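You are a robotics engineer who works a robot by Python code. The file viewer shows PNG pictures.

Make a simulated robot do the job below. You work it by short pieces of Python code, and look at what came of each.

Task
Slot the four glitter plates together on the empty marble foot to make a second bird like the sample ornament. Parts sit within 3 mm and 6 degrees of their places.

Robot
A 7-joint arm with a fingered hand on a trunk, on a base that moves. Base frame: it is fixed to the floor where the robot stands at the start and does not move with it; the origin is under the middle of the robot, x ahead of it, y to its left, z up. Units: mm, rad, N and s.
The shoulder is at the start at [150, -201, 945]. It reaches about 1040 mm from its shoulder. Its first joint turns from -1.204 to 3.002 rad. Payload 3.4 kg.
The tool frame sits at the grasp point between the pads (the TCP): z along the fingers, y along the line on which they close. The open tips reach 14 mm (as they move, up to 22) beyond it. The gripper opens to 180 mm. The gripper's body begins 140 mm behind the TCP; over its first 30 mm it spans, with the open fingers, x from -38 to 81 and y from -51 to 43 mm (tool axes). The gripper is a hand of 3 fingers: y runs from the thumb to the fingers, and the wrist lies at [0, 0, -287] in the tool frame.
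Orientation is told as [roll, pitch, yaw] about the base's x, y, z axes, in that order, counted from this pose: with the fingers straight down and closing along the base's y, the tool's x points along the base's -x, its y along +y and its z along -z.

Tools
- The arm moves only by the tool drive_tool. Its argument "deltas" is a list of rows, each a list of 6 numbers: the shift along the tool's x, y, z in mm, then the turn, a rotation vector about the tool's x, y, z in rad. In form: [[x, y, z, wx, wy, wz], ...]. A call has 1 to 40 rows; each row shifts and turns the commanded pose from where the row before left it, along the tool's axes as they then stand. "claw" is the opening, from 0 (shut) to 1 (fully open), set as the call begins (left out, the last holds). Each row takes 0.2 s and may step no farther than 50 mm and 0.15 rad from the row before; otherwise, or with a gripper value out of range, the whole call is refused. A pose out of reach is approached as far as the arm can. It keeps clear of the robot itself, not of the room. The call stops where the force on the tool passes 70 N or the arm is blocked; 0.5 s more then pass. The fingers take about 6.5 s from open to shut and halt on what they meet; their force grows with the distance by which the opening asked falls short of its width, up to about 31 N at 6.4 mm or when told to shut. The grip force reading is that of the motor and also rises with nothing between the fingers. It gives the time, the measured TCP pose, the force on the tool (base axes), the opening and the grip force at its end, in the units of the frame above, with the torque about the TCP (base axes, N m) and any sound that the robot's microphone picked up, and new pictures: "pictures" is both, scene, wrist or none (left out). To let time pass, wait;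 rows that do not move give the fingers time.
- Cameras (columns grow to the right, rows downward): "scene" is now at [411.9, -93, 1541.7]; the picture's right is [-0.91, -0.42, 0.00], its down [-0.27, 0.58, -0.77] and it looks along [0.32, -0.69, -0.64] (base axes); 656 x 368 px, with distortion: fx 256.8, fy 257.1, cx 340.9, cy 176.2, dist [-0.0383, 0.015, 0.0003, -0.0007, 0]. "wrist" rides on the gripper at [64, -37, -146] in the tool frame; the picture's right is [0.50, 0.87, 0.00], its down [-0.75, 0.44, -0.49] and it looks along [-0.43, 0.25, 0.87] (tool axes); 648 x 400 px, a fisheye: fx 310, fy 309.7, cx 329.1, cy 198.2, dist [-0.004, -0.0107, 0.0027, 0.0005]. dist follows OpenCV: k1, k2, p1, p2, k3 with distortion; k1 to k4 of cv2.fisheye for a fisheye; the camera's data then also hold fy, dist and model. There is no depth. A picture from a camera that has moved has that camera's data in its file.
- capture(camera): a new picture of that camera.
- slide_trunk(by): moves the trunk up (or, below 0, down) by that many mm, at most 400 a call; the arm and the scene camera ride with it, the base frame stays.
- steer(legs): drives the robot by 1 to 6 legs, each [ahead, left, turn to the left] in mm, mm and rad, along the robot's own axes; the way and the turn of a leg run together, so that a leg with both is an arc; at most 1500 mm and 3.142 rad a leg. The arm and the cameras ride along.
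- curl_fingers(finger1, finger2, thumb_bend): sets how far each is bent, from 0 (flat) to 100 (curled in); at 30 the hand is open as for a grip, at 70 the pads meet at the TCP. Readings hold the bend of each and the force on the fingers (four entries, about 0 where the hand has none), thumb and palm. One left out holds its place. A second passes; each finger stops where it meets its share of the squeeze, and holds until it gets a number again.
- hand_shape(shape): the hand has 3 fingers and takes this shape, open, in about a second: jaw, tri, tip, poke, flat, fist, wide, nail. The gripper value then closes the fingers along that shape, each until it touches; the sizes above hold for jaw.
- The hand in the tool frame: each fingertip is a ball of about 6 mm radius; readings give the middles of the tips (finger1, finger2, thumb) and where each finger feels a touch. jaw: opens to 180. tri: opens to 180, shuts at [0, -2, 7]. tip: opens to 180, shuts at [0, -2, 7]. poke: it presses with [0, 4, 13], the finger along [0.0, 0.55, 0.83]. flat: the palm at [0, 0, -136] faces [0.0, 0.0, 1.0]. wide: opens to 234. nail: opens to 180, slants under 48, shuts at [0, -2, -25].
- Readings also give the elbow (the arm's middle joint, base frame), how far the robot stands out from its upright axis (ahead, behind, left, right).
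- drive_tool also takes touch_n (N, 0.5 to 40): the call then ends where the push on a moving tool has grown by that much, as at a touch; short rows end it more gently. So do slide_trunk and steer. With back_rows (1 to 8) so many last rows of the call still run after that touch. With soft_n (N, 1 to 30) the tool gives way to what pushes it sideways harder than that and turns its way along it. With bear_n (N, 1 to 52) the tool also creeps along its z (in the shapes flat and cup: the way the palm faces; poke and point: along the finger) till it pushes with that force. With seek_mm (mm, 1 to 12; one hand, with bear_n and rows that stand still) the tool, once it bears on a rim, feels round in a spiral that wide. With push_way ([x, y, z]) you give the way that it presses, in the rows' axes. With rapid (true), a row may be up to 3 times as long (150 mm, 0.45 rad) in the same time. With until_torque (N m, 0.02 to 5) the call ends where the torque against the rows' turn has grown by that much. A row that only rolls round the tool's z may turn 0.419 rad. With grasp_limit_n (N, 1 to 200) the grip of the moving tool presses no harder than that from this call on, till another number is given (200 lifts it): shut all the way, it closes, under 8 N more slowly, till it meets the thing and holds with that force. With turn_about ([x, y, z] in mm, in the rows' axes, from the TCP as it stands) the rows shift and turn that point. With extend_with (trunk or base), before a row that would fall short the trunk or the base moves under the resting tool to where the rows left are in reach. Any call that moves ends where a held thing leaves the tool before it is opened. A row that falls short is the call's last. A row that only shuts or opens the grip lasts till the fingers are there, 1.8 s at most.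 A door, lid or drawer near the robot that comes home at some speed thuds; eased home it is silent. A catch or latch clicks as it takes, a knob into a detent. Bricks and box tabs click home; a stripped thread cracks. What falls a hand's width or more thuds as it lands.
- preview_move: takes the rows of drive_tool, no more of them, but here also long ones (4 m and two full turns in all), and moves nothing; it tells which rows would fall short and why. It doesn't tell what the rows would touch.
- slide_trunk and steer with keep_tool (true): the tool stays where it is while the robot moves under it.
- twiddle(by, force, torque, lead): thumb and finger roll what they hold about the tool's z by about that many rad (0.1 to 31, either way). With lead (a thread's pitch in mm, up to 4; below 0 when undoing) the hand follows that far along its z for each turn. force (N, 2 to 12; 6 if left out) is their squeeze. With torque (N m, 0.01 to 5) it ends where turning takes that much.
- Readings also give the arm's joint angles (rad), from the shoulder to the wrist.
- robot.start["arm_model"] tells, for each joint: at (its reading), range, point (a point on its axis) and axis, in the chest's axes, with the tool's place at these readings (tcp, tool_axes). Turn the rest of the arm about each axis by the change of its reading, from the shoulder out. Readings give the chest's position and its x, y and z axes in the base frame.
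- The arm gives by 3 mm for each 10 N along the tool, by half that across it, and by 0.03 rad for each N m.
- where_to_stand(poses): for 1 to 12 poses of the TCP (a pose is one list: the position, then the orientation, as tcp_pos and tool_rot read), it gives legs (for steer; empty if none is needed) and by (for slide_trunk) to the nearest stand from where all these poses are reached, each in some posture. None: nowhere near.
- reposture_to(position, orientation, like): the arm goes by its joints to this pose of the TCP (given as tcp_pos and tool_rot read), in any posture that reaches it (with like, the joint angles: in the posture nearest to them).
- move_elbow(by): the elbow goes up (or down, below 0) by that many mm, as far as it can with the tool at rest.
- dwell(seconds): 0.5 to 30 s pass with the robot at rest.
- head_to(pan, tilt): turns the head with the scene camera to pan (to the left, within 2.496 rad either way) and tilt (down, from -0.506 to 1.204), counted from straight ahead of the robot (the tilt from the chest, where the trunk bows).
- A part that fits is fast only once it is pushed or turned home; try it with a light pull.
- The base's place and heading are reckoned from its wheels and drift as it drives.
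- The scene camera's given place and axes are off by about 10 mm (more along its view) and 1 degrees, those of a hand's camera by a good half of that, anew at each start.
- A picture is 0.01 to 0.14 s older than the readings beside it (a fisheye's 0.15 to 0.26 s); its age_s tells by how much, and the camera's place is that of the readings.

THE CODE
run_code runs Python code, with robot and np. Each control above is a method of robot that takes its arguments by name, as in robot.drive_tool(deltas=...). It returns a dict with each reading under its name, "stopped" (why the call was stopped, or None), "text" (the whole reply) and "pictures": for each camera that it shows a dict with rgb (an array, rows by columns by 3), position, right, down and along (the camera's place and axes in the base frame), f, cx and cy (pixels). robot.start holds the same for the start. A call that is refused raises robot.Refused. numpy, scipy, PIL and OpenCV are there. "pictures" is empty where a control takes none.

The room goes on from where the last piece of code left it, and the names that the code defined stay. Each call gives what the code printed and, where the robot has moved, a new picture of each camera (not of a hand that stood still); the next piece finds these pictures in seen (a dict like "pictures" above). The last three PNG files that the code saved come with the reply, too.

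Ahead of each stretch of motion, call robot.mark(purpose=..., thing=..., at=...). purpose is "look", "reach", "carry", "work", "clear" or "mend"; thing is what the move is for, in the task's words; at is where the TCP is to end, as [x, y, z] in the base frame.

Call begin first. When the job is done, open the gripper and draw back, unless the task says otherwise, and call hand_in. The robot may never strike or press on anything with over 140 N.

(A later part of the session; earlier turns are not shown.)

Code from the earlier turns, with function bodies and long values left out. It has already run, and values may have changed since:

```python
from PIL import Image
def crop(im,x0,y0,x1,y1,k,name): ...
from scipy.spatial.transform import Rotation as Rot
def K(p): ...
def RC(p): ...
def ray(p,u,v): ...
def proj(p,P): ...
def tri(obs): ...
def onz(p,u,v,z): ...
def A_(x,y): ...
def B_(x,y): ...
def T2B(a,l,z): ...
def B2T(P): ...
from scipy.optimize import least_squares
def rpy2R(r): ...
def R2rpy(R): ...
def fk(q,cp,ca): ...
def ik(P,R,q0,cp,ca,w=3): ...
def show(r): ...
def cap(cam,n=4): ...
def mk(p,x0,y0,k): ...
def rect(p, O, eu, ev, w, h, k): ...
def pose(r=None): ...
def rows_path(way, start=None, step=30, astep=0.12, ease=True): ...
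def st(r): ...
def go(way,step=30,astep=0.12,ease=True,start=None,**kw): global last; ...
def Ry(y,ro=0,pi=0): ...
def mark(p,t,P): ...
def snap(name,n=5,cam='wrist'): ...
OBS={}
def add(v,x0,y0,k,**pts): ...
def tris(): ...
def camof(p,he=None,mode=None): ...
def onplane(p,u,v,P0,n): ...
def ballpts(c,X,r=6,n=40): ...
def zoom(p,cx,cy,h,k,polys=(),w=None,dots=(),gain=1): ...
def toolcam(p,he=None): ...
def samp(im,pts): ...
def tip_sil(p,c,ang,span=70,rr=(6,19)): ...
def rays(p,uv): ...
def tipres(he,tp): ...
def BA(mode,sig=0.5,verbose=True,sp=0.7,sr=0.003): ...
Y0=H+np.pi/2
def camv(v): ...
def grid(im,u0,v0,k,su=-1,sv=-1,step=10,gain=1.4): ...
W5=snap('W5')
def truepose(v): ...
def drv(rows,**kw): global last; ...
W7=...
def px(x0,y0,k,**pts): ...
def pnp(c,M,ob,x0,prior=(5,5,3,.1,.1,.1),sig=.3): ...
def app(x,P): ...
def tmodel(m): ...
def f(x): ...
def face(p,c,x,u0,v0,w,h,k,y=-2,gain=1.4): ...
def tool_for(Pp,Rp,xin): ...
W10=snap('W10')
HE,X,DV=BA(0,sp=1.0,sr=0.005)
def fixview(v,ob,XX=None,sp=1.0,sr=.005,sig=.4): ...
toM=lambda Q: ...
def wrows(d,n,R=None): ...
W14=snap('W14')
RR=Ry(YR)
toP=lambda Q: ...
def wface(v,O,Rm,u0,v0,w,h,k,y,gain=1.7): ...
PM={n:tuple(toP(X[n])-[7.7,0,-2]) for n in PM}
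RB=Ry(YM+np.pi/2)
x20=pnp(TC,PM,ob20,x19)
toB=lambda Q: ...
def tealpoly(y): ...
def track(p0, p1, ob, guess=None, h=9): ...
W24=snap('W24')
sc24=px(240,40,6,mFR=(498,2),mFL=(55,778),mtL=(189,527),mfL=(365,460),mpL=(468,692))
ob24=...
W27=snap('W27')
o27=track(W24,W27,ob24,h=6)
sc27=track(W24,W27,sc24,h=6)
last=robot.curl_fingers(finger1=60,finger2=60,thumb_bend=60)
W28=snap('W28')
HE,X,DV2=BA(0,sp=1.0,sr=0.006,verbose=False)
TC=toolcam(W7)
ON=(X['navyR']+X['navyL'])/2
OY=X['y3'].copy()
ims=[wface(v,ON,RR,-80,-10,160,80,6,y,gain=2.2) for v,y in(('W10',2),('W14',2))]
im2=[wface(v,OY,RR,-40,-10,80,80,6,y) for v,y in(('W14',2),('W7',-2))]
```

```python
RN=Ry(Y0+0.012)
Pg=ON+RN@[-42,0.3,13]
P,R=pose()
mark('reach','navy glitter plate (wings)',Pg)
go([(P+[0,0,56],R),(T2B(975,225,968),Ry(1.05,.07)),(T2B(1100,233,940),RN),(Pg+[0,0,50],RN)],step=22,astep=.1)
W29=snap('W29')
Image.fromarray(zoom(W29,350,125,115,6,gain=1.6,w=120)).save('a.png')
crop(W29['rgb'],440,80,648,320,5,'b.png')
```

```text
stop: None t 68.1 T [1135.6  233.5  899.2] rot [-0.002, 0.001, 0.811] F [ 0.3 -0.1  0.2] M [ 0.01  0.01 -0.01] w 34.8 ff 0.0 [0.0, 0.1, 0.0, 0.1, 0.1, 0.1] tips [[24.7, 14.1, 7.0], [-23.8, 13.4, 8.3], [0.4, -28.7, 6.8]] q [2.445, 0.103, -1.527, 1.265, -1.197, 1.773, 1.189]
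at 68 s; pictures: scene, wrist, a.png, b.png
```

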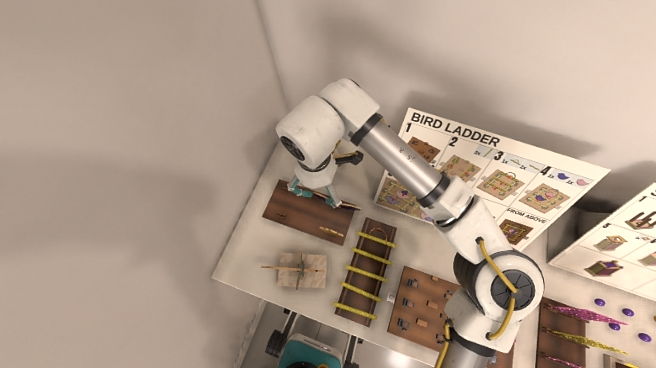

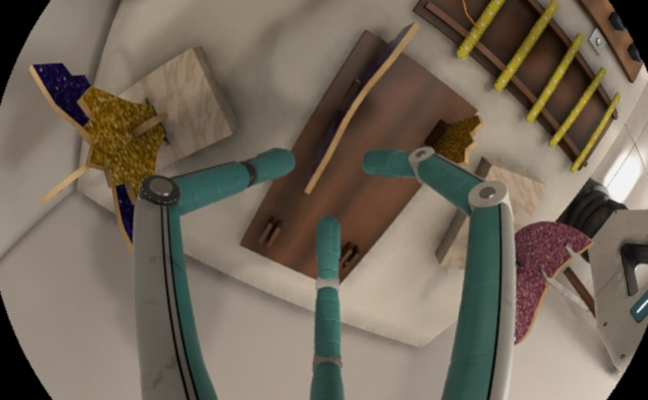

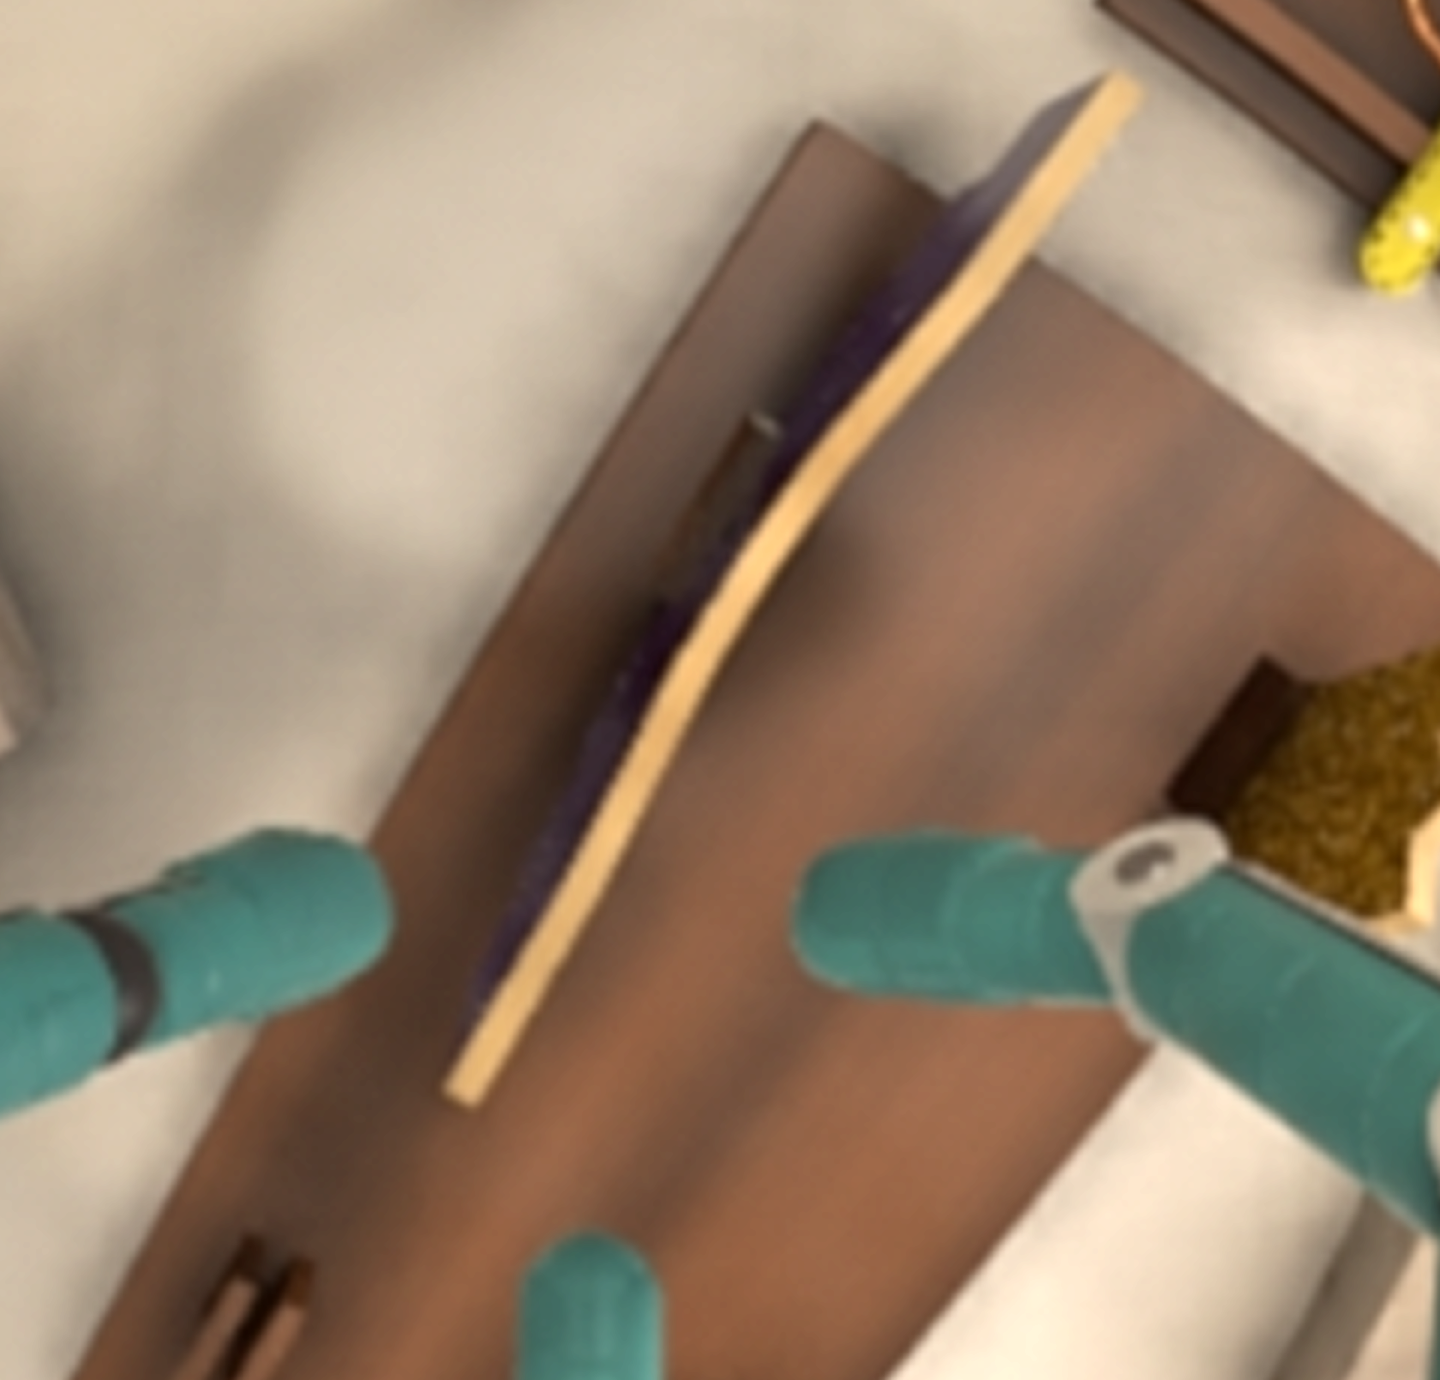

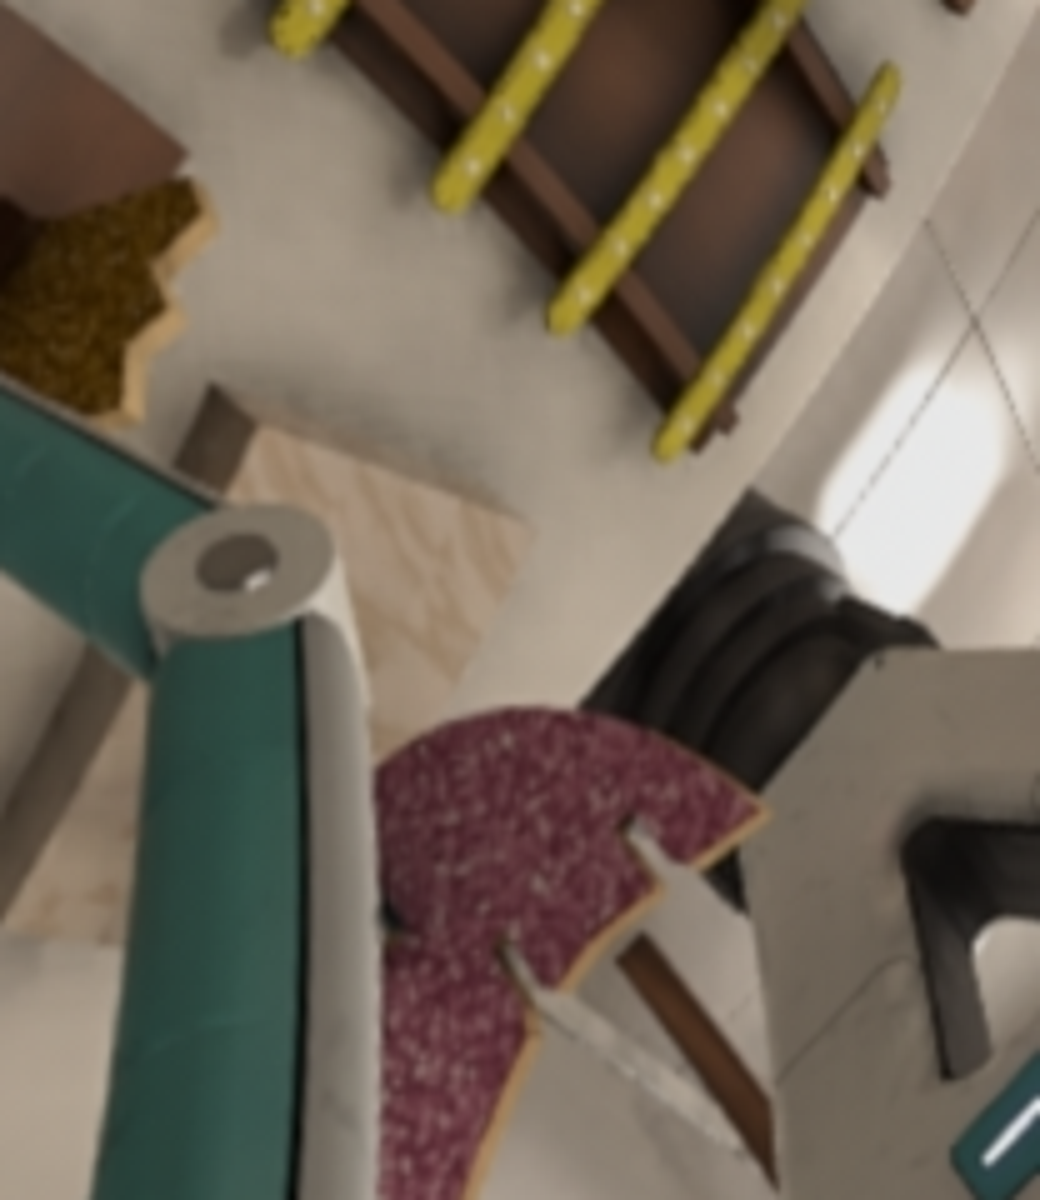

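```python
add('W29',230,10,6,navyR=(1131,77),navyL=(459,1100))
add('W29',440,80,5,mFR=(263,422),mNR=(531,522),rackFR=(189,152),y1=(212,215),y2=(177,315),y3=(131,413),btail=(766,806),btsA=(696,866),btsB=(659,893),bwsA=(566,990),bwsB=(533,1032))
add('W28',240,40,6,mFR=(500,2),mtL=(167,570),mtR=(892,942),mfL=(363,477),mpL=(452,742),btail=(1121,384),btsA=(975,528),btsB=(912,578),bwsA=(718,808),bwsB=(662,890),beye=(305,1295),bbeak=(180,1447))
HE,X,DV2=BA(0,sp=1.0,sr=0.006,verbose=False);DV.update(DV2);TC=toolcam(W7)
for n in('navyR','navyL','btail','btsA','btsB','bwsA','bwsB','mFR','mpL','mtL','mtR'):print(n,B2T(X[n]).round(1),tri([(camv(v),*uv) for v,uv in OBS[n].items()])[1])
ON=(X['navyR']+X['navyL'])/2;d=X['navyL']-X['navyR'];YN=np.arctan2(d[1],d[0]);RN=Ry(YN);print(YN-Y0,np.linalg.norm(d))
Pg=ON+RN@[-42,-0.3,13]
if abs(YN-Y0)<.05:
    go([(Pg+[0,0,28],RN),(Pg,RN)],start=truepose('W29'),step=12)
    W30=snap('W30')
    Image.fromarray(zoom(W30,360,125,115,6,gain=1.6,w=120)).save('a.png')
```

```text
mode 0 cost 142.5 he [ 3.757 -3.63  -5.025] [ -0.05   11.507 -11.772] sd [0.677 0.558 1.322 2.74  2.361 1.293] tips [-0.148 -0.335  0.004  0.973 -0.117  0.47   0.396]
  W1 [-0.5  0.   0.1] [-2.   0.9  3.8] rms 0.51
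  W2 [-0.5  0.3 -0.6] [-3.  -0.4  1.8] rms 0.46
  W3 [-0.  -0.2 -1.8] [ 1.6  7.8 -5.4] rms 0.44
  W4 [-1.4 -1.4  0.2] [ -2.9   1.4 -17.8] rms 0.36
  W5 [-0.1 -0.4  1.6] [ 0.6 -0.1 -1.1] rms 0.33
  W6 [0.6 1.4 0.5] [1.7 0.9 0.9] rms 0.32
  W7 [ 1.4  1.2 -2.1] [-1.2  0.8 -0.3] rms 0.16
  W9 [ 0.3  0.9 -0. ] [ 3.5 -2.4 -1.4] rms 0.28
  W10 [ 0.6 -0.5  0.9] [-4.7  3.   2.1] rms 0.36
  W14 [ 0.4 -1.1 -0.8] [-12.5   4.6   4.2] rms 0.38
  W15 [-2.1 -0.6  0.1] [-2.8  1.7 -5.9] rms 0.32
  W16 [0.9 0.6 1.4] [4.  1.3 1.1] rms 0.23
  W19 [ 0.3  0.7 -0.3] [-0.6 -4.8 -1.3] rms 0.16
  W28 [ 2.  -1.3 -1.3] [10.   6.7  4.1] rms 0.41
  W29 [-1.7 -1.   1.9] [6.2 9.  0.5] rms 0.43
navyR [1136.9  123.7  861.2] [0.2, 0.5, 0.6, 0.4]
navyL [1134.9  260.   860.9] [1.4, 1.0, 0.8, 0.3, 0.7, 0.9, 0.3, 0.3]
btail [962.3 155.2 929.1] [0.1, 0.1]
btsA [958.4 169.2 924.4] [0.1, 0.1]
btsB [957.4 175.2 922.3] [0.5, 0.5]
bwsA [950.1 198.1 917.8] [0.1, 0.1]
bwsB [947.1 206.3 917.2] [0.3, 0.3]
mFR [998.9 169.3 818.1] [1.3, 1.2, 0.3, 0.4, 0.1, 0.1, 0.5, 0.5, 0.4, 1.1, 0.6]
mpL [955.4 219.1 882.9] [0.1, 0.2, 0.1, 0.5]
mtL [985.6 228.3 876.3] [0.4, 0.3, 0.2, 0.5]
mtR [901.5 202.4 876.2] [0.3, 0.3, 0.2, 0.5]
0.015048368982398364 136.28970670713036
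stop: None t 70.1 T [1137.6  234.5  846.8] rot [-0.003, -0.001, 0.811] F [-0.4 -0.3 -0.1] M [ 0.02 -0.01  0.  ] w 34.8 ff 0.1 [0.1, 0.0, 0.0, 0.0, 0.1, 0.0] tips [[24.7, 14.1, 7.0], [-23.8, 13.4, 8.3], [0.4, -28.7, 6.8]] q [2.382, 0.122, -1.581, 1.342, -1.236, 1.682, 1.216]
at 70 s; pictures: scene, wrist, a.png
```

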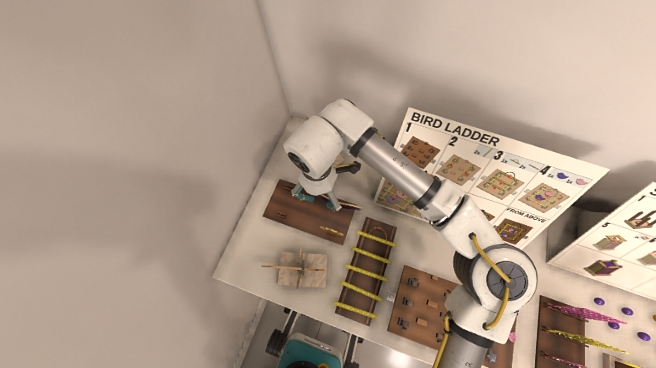

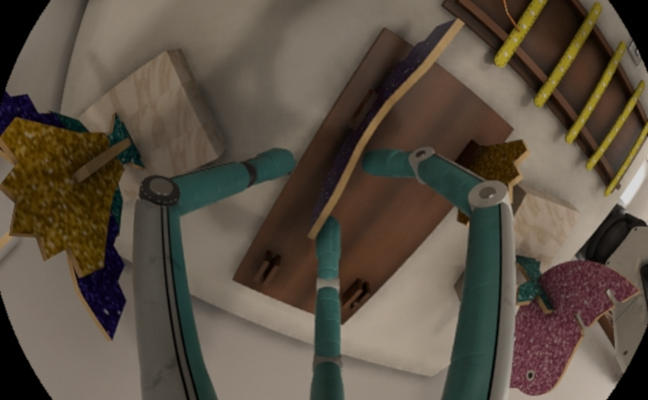

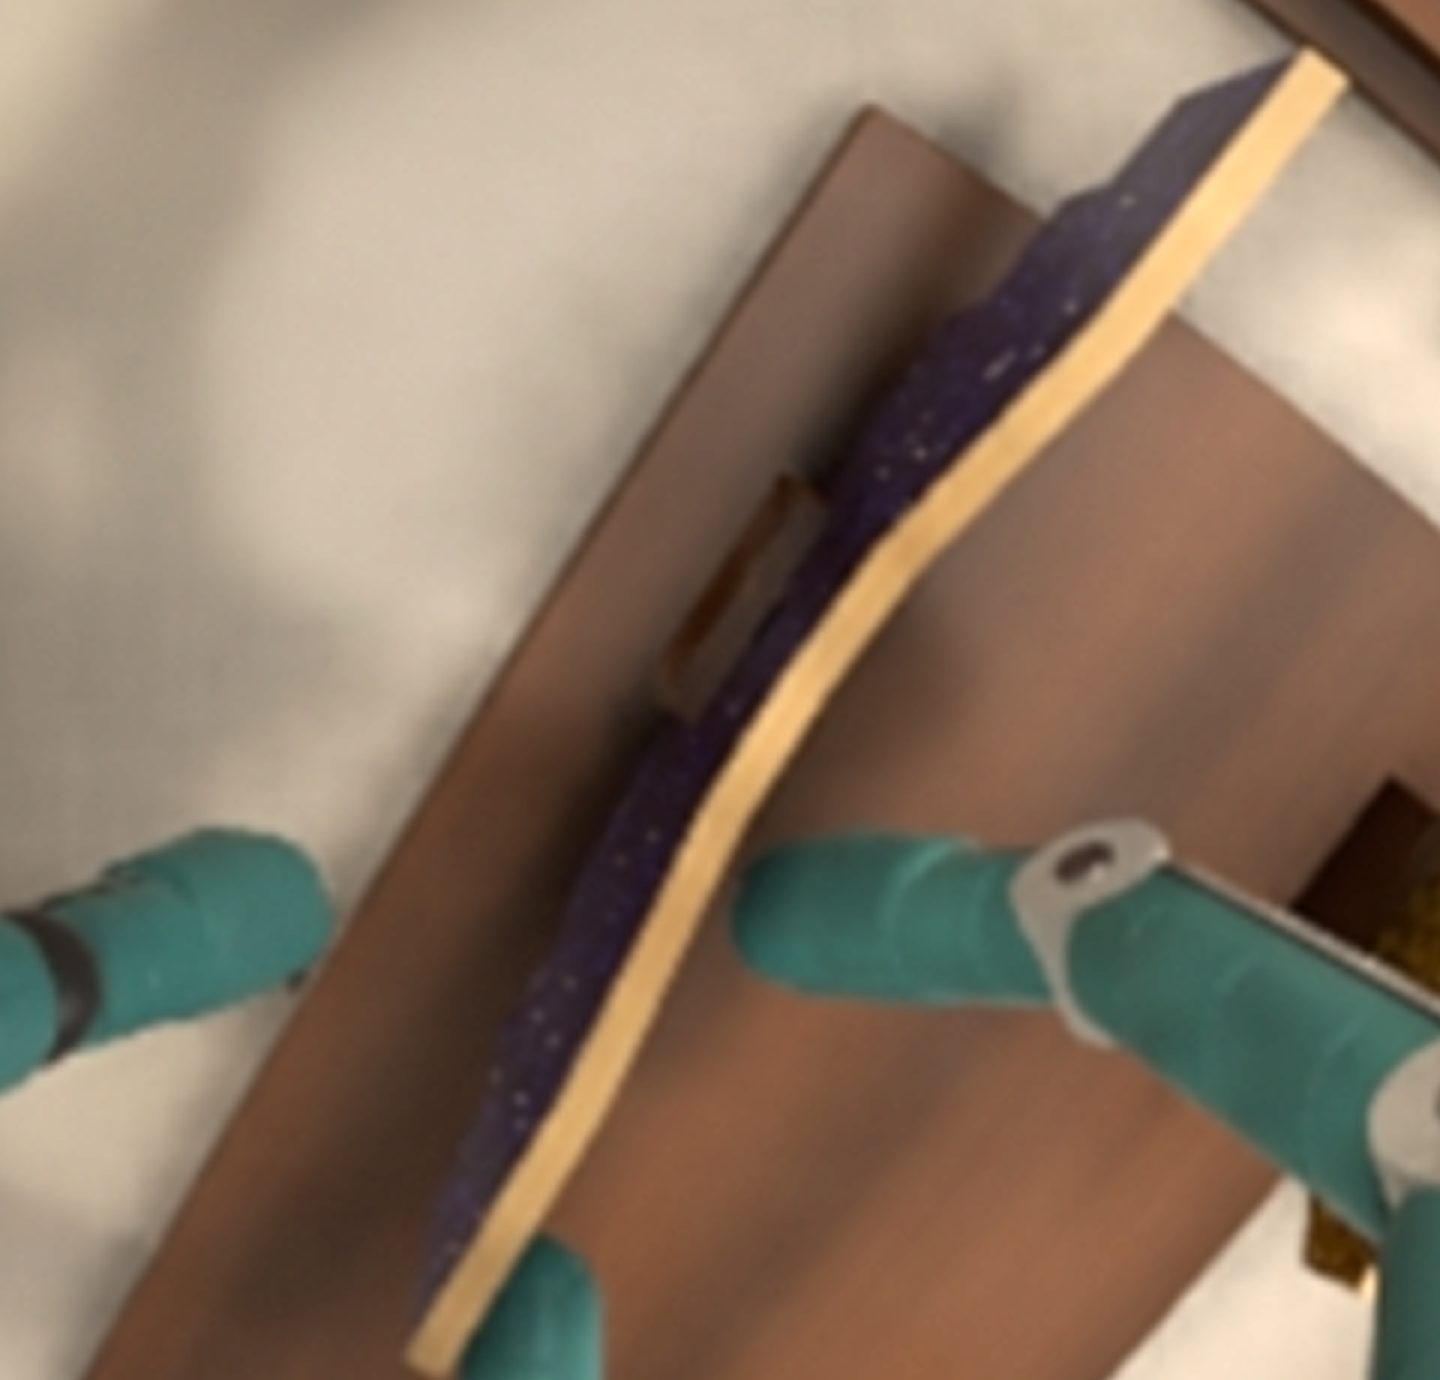

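```python
def sym(h): h=np.array(h,float);return np.vstack([h,(h[::-1]*[-1,1])[:-1] if h[0,0]==0 else h[::-1]*[-1,1]])
NP_=sym([(0,23.8),(14.5,21.6),(40.3,5.6),(68,0),(63.5,23.2),(53.1,27.1),(51.4,38.3),(39.5,40.5),(36,50.8),(14,57.3),(3.7,58.5),(2.3,55.5),(2.3,41)])
def edges_of(poly,x,c):
    cam=Rot.from_rotvec(x[3:]).inv().apply(c['position']-x[:3]);sg=np.sign(cam[1]);E=[]
    A=np.sum(poly[:,0]*np.roll(poly[:,1],-1)-np.roll(poly[:,0],-1)*poly[:,1])
    for a,b in zip(poly,np.roll(poly,-1,0)):
        t=b-a;n=np.array([t[1],-t[0]])*np.sign(A);n/=np.linalg.norm(n);v=cam[[0,2]]-a;f=n@v/np.linalg.norm(v)
        E.append((np.array([a[0],2*sg,a[1]]),np.array([b[0],2*sg,b[1]])))
        if f>0.15:
            E.append((np.array([a[0],-2*sg,a[1]]),np.array([b[0],-2*sg,b[1]])))
    return E
def efit(p,c,poly,x,M=None,ob=None,sr=(3,2,1.5,1.5),skip=None,prior=(5,5,5,.2,.2,.2),thr=4):
    x0=np.array(x,float);x=x0.copy();im=np.sqrt(p['rgb']/255.)*255
    for s_ in sr:
        Pm=[];Tm=[]
        for a,b in edges_of(poly,x,c):
            L=np.linalg.norm(np.diff(proj(c,app(x,[a,b])),axis=0))
            if L<5:continue
            for t in np.arange(2,L-1.9,2)/L:Pm.append(a+(b-a)*t);Tm.append((b-a)/np.linalg.norm(b-a))
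        Pm=np.array(Pm);Tm=np.array(Tm);uv=proj(c,app(x,Pm));tv=proj(c,app(x,Pm+.3*Tm))-uv;nv=np.c_[tv[:,1],-tv[:,0]];nv/=np.linalg.norm(nv,axis=1)[:,None]
        ts=np.arange(-s_-.5,s_+.51,.1);S=uv[:,None]+ts[None,:,None]*nv[:,None];v=samp(im,S);g=np.linalg.norm(v[:,10:]-v[:,:-10],axis=2);k=g.argmax(1)
        ok=(k>0)&(k<g.shape[1]-1)&(g.max(1)>thr)&((v[...,1]-v[...,0]).max(1)<12)
        if skip:ok&=~skip(Pm)
        tg=uv+ts[k+5][:,None]*nv;Pm,tg,nv=Pm[ok],tg[ok],nv[ok]
        def f(y):
            r=np.r_[((proj(c,app(y,Pm))-tg)*nv).sum(1)/.5,(y-x0)/prior]
            if ob:r=np.r_[r,(proj(c,app(y,[M[n] for n in ob]))-np.array(list(ob.values()))).ravel()/.3]
            return r
        o=least_squares(f,x,x_scale='jac',loss='soft_l1');x=o.x
    print('efit',x,'n',len(Pm),'rms px',(o.fun[:len(Pm)]*.5).std().round(2),'sd',np.sqrt(np.diag(np.linalg.inv(o.jac.T@o.jac))));return x
def outl(c,poly,x,y):
    q=np.vstack([poly,poly[:1]]);q=np.vstack([np.linspace(a,b,5) for a,b in zip(q,q[1:])]);return proj(c,app(x,np.c_[q[:,0],np.full(len(q),y),q[:,1]]))
NM={'navyR':(68.1,0,0),'navyL':(-68.1,0,0)}
ob30=px(240,10,6,navyR=(1329,62),navyL=(424,1371))
x=pnp(TC,NM,ob30,[42,0,-13,0,0,0],prior=(3,3,1.5,.005,.005,.02))
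x30=efit(W30,TC,NP_,x,NM,ob30,skip=lambda P:(abs(P[:,0])<18)&(P[:,2]>35));print(app(x30,[-42,0,20]),app(x,[-42,0,20]))
Image.fromarray(zoom(W30,380,125,120,6,[outl(TC,NP_,x30,-2)],gain=1.6,w=100)).save('a.png')
```

```text
pose [ 43.556   3.12  -12.817  -0.      0.      0.003] sd [0.191 0.135 0.281 0.005 0.005 0.002] res [-0. -0. -0.  0.]
efit [ 43.005   2.553 -13.866  -0.01    0.013   0.002] n 332 rms px 0.51 sd [0.271 0.122 0.404 0.002 0.007 0.002]
[1.277 2.656 6.695] [1.563 2.976 7.197]
at 70 s; pictures: a.png
```

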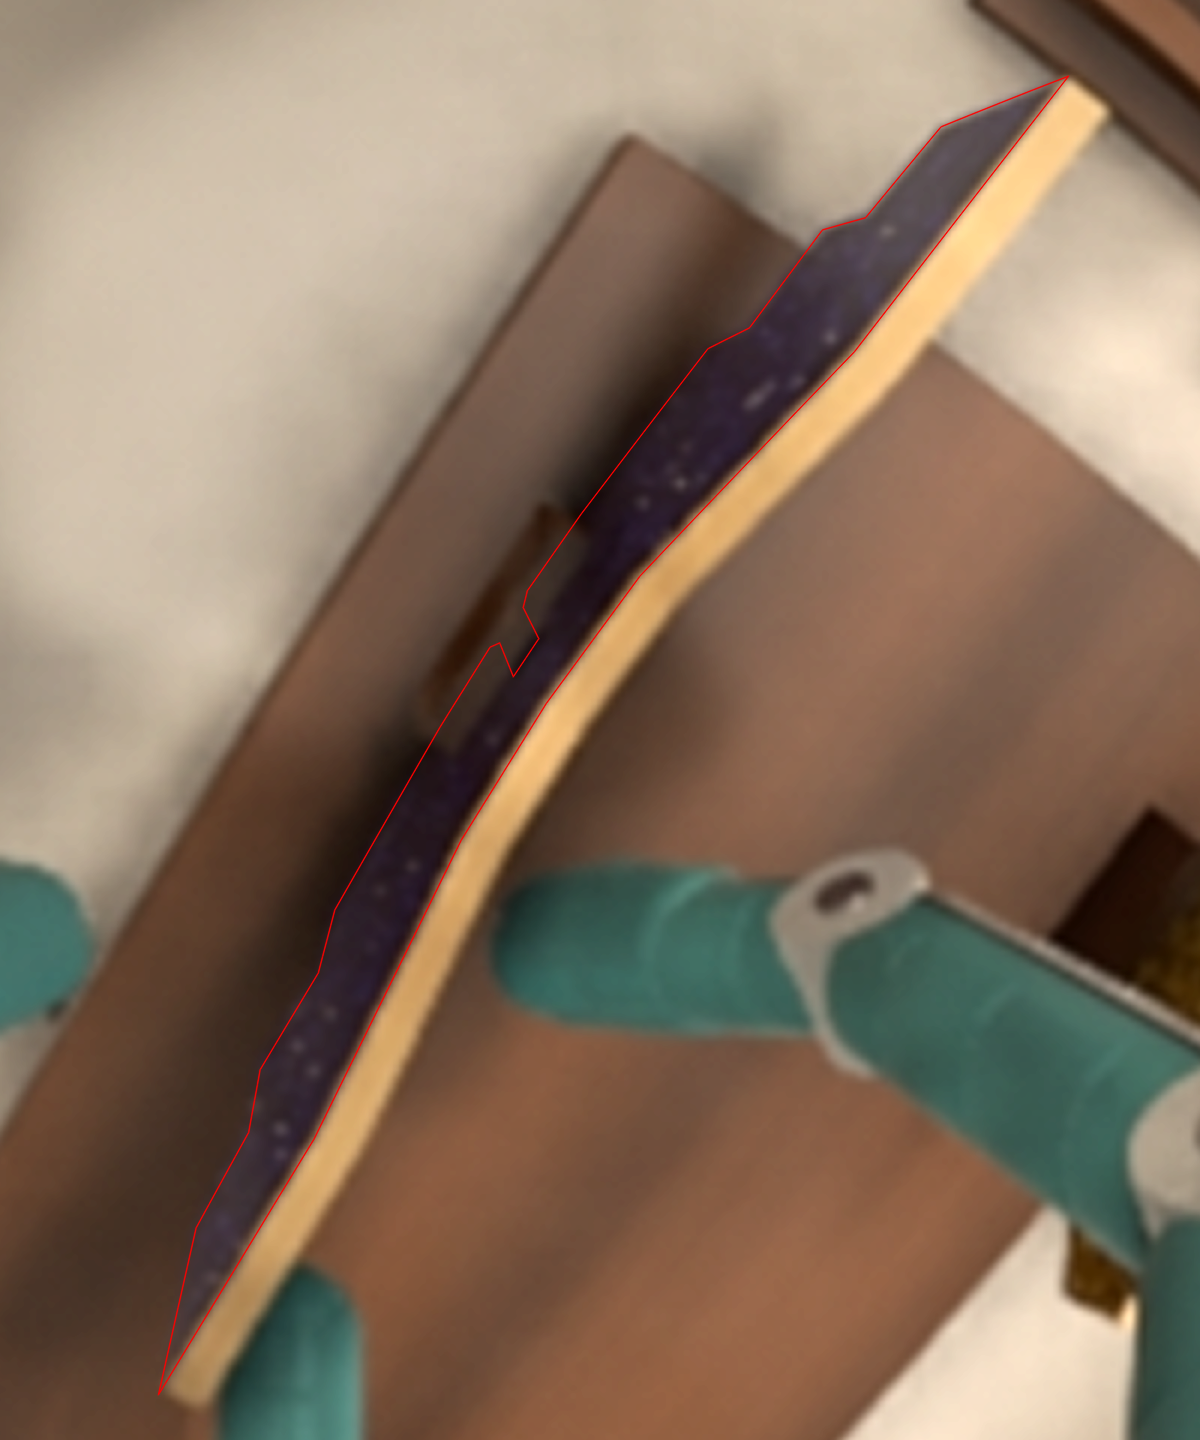

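```python
drv([[1.3,2.3,0,0,0,0]])
last=robot.curl_fingers(finger1=68.5,finger2=68.5,thumb_bend=74);st(last);print(last['bend'],last['touch'])
W31=snap('W31')
Image.fromarray(zoom(W31,380,125,120,6,gain=1.6,w=100)).save('a.png')
```

```text
stop: None t 70.6 T [1135.2  234.4  845.1] rot [-0.004, 0.0, 0.808] F [-0.8  0.3 -0.4] M [0.   0.06 0.  ] w 34.8 ff 0.0 [0.1, 0.1, 0.1, 0.0, 0.0, 0.1] tips [[24.7, 14.1, 7.0], [-23.8, 13.4, 8.3], [0.4, -28.7, 6.8]] q [2.382, 0.124, -1.58, 1.349, -1.236, 1.682, 1.222]
stop: None t 71.9 T [1135.1  234.4  845.3] rot [-0.004, 0.001, 0.81] F [-0.1  0.3  0.5] M [-0.04  0.01  0.  ] w 1.3 ff 4.0 [2.2, 1.3, 0.0, 0.1, 3.4, 0.0] tips [[9.2, 7.1, 8.2], [-10.5, 7.9, 7.7], [0.4, -6.5, 5.5]] q [2.382, 0.124, -1.58, 1.349, -1.236, 1.682, 1.22]
[68.0, 67.0, 69.0] [[9.5, 2.5, 8.6], [-10.2, 1.7, 7.2], [0.3, -2.1, 5.7]]
at 72 s; pictures: scene, wrist, a.png
```

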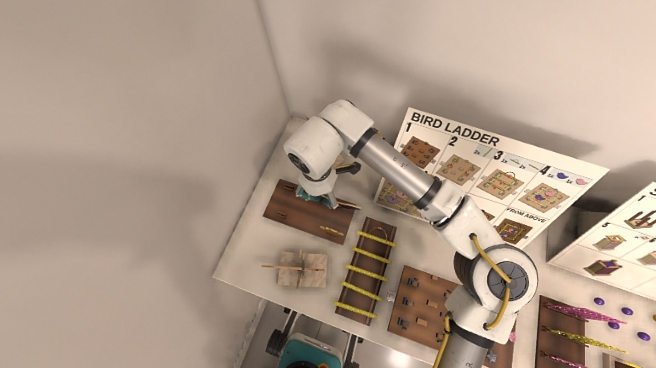

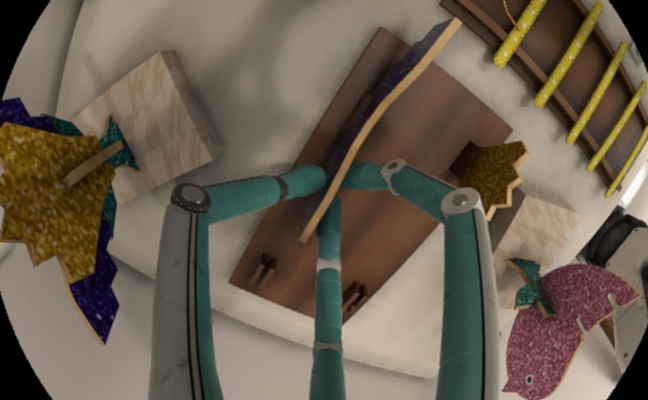

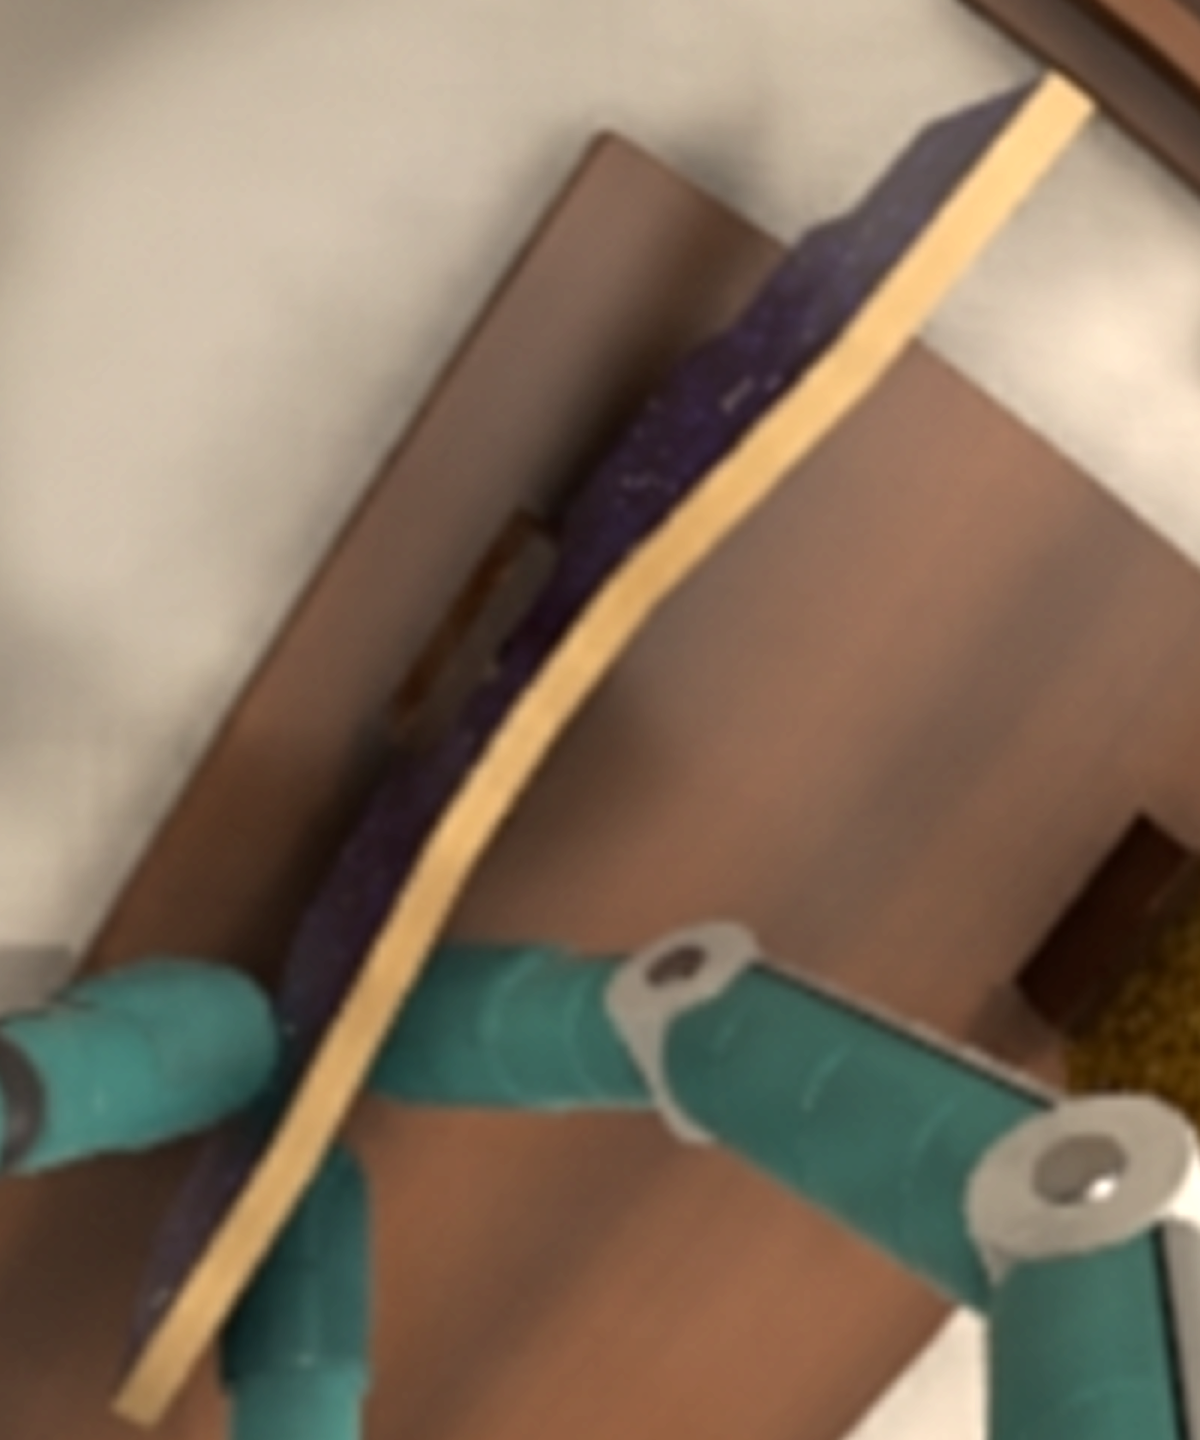

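```python
r=robot.capture(camera='wrist');print(r['text'][:400])
if r.get('finger_force',0)<8:
    last=robot.curl_fingers(finger1=68.5,finger2=68.5,thumb_bend=74);st(last);print(last['bend'],last['touch'])
W32=snap('W32')
Image.fromarray(zoom(W32,380,125,120,6,gain=1.6,w=100)).save('a.png')
```

```text
taken
stop: None t 72.8 T [1135.1  234.5  845.1] rot [-0.004, 0.001, 0.81] F [ 0.7 -0.9  0.5] M [ 0.01 -0.01 -0.01] w 1.3 ff 8.7 [3.8, 4.7, 0.0, 0.0, 8.6, 0.0] tips [[10.8, 5.6, 7.9], [-9.5, 6.3, 6.4], [0.4, -6.5, 5.5]] q [2.382, 0.124, -1.58, 1.349, -1.236, 1.682, 1.22]
[67.0, 68.0, 69.0] [[11.2, 2.0, 6.9], [-9.3, 1.8, 6.7], [0.2, -1.8, 6.7]]
at 73 s; pictures: scene, wrist, a.png
```

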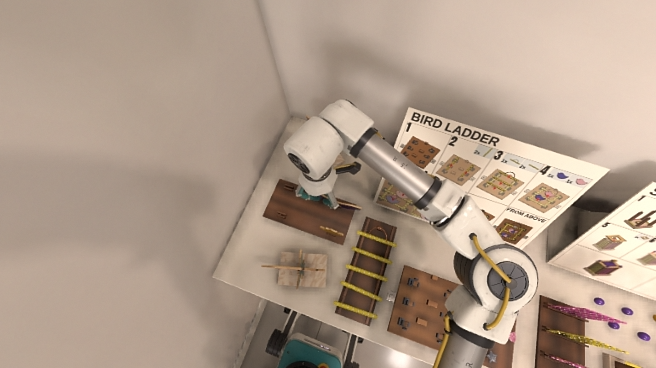

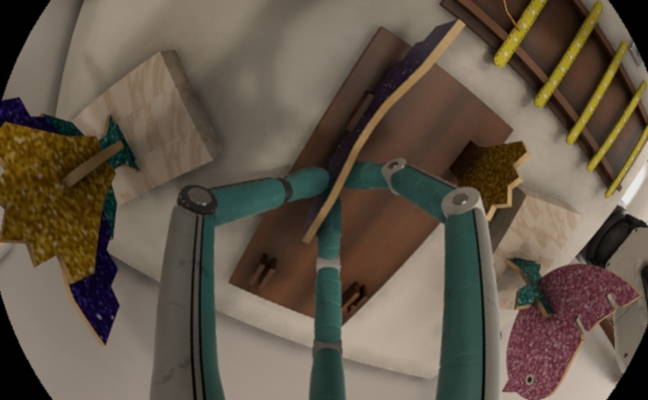

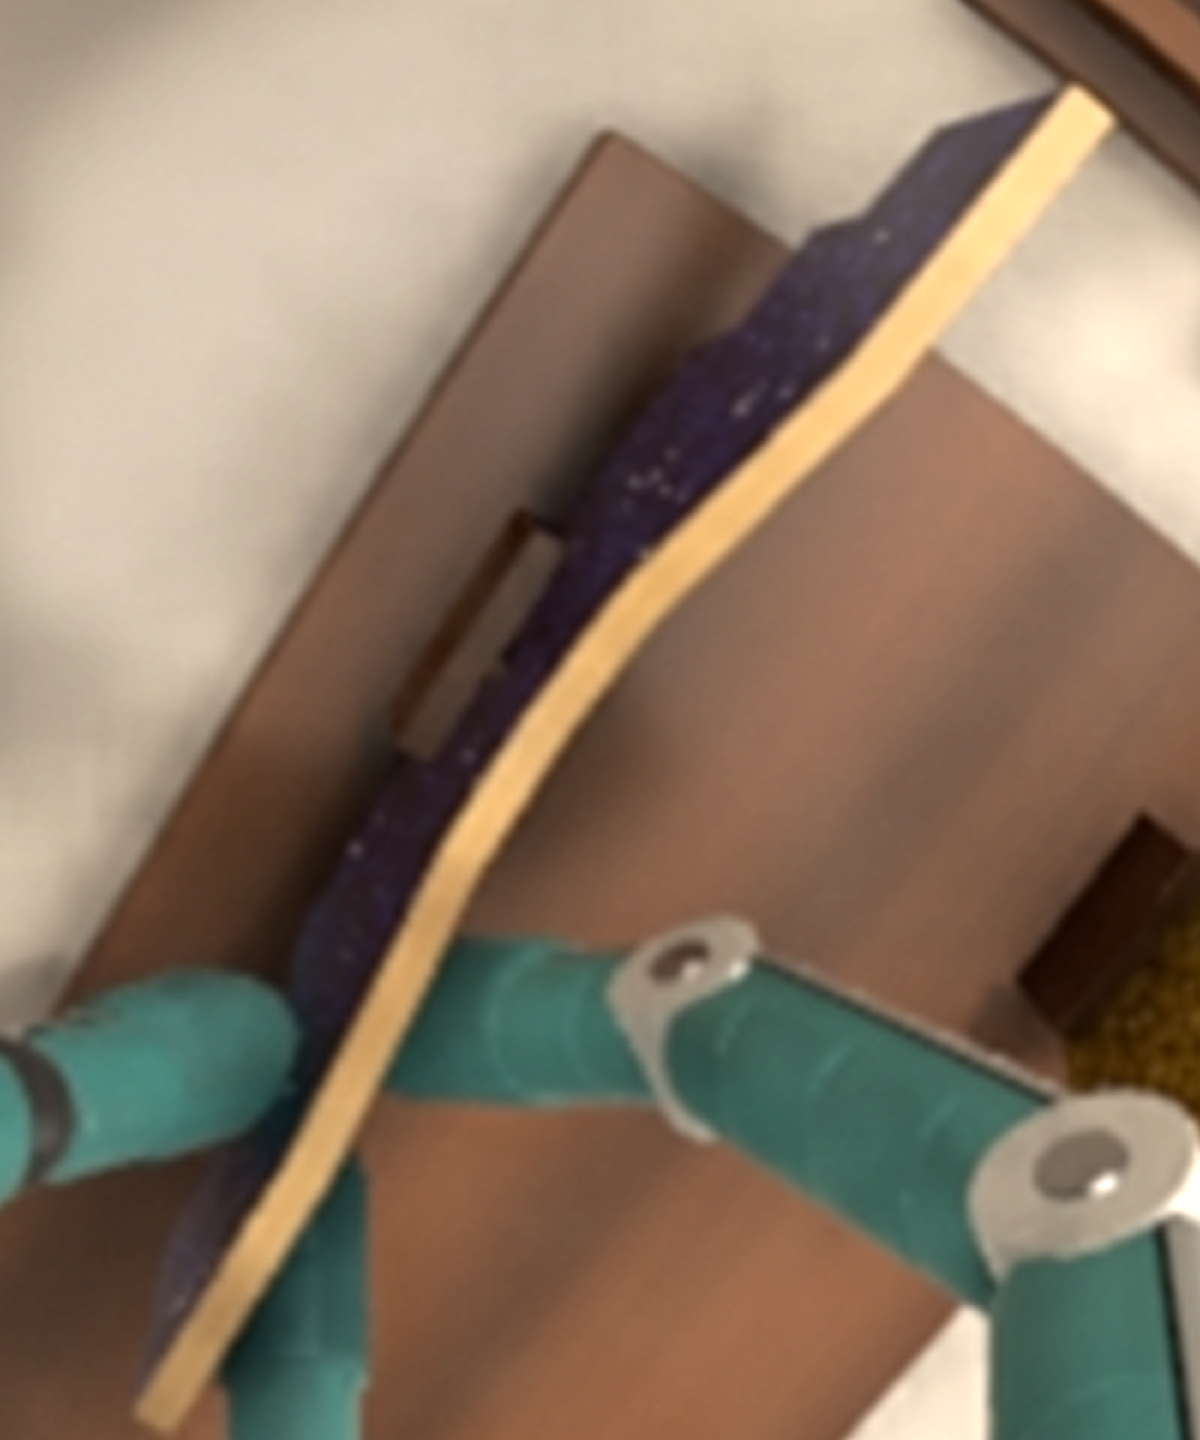

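```python
mark('carry','navy glitter plate (wings)',T2B(988,214,930))
drv([[0,0,-3,0,0,0],[0,0,-5,0,0,0],[0,0,-6,0,0,0],[0,0,-8,0,0,0],[0,0,-15,0,0,0],[0,3,-22,0,0,0],[0,8,-24,0,0,0],[0,12,-22,0,0,0],[0,10,-14,0,0,0]])
W33=snap('W33');print(last['touch'])
Image.fromarray(zoom(W33,380,125,120,6,gain=1.6,w=100)).save('a.png')
crop(W33['rgb'],440,80,648,320,5,'b.png')
```

```text
stop: None t 75.1 T [1101.1  233.7  965.6] rot [-0.01, 0.006, 0.811] F [-0.6 -0.6 -0.2] M [-0.01 -0.01  0.  ] w 1.3 ff 8.7 [4.0, 4.7, 0.1, 0.0, 8.6, 0.1] tips [[10.8, 5.6, 7.9], [-9.5, 6.3, 6.4], [0.4, -6.5, 5.5]] q [2.543, 0.089, -1.478, 1.25, -1.119, 1.852, 1.227]
[[11.1, 1.8, 6.8], [-8.6, 0.9, 7.0], [0.6, -2.4, 6.0]]
at 75 s; pictures: scene, wrist, a.png, b.png
```

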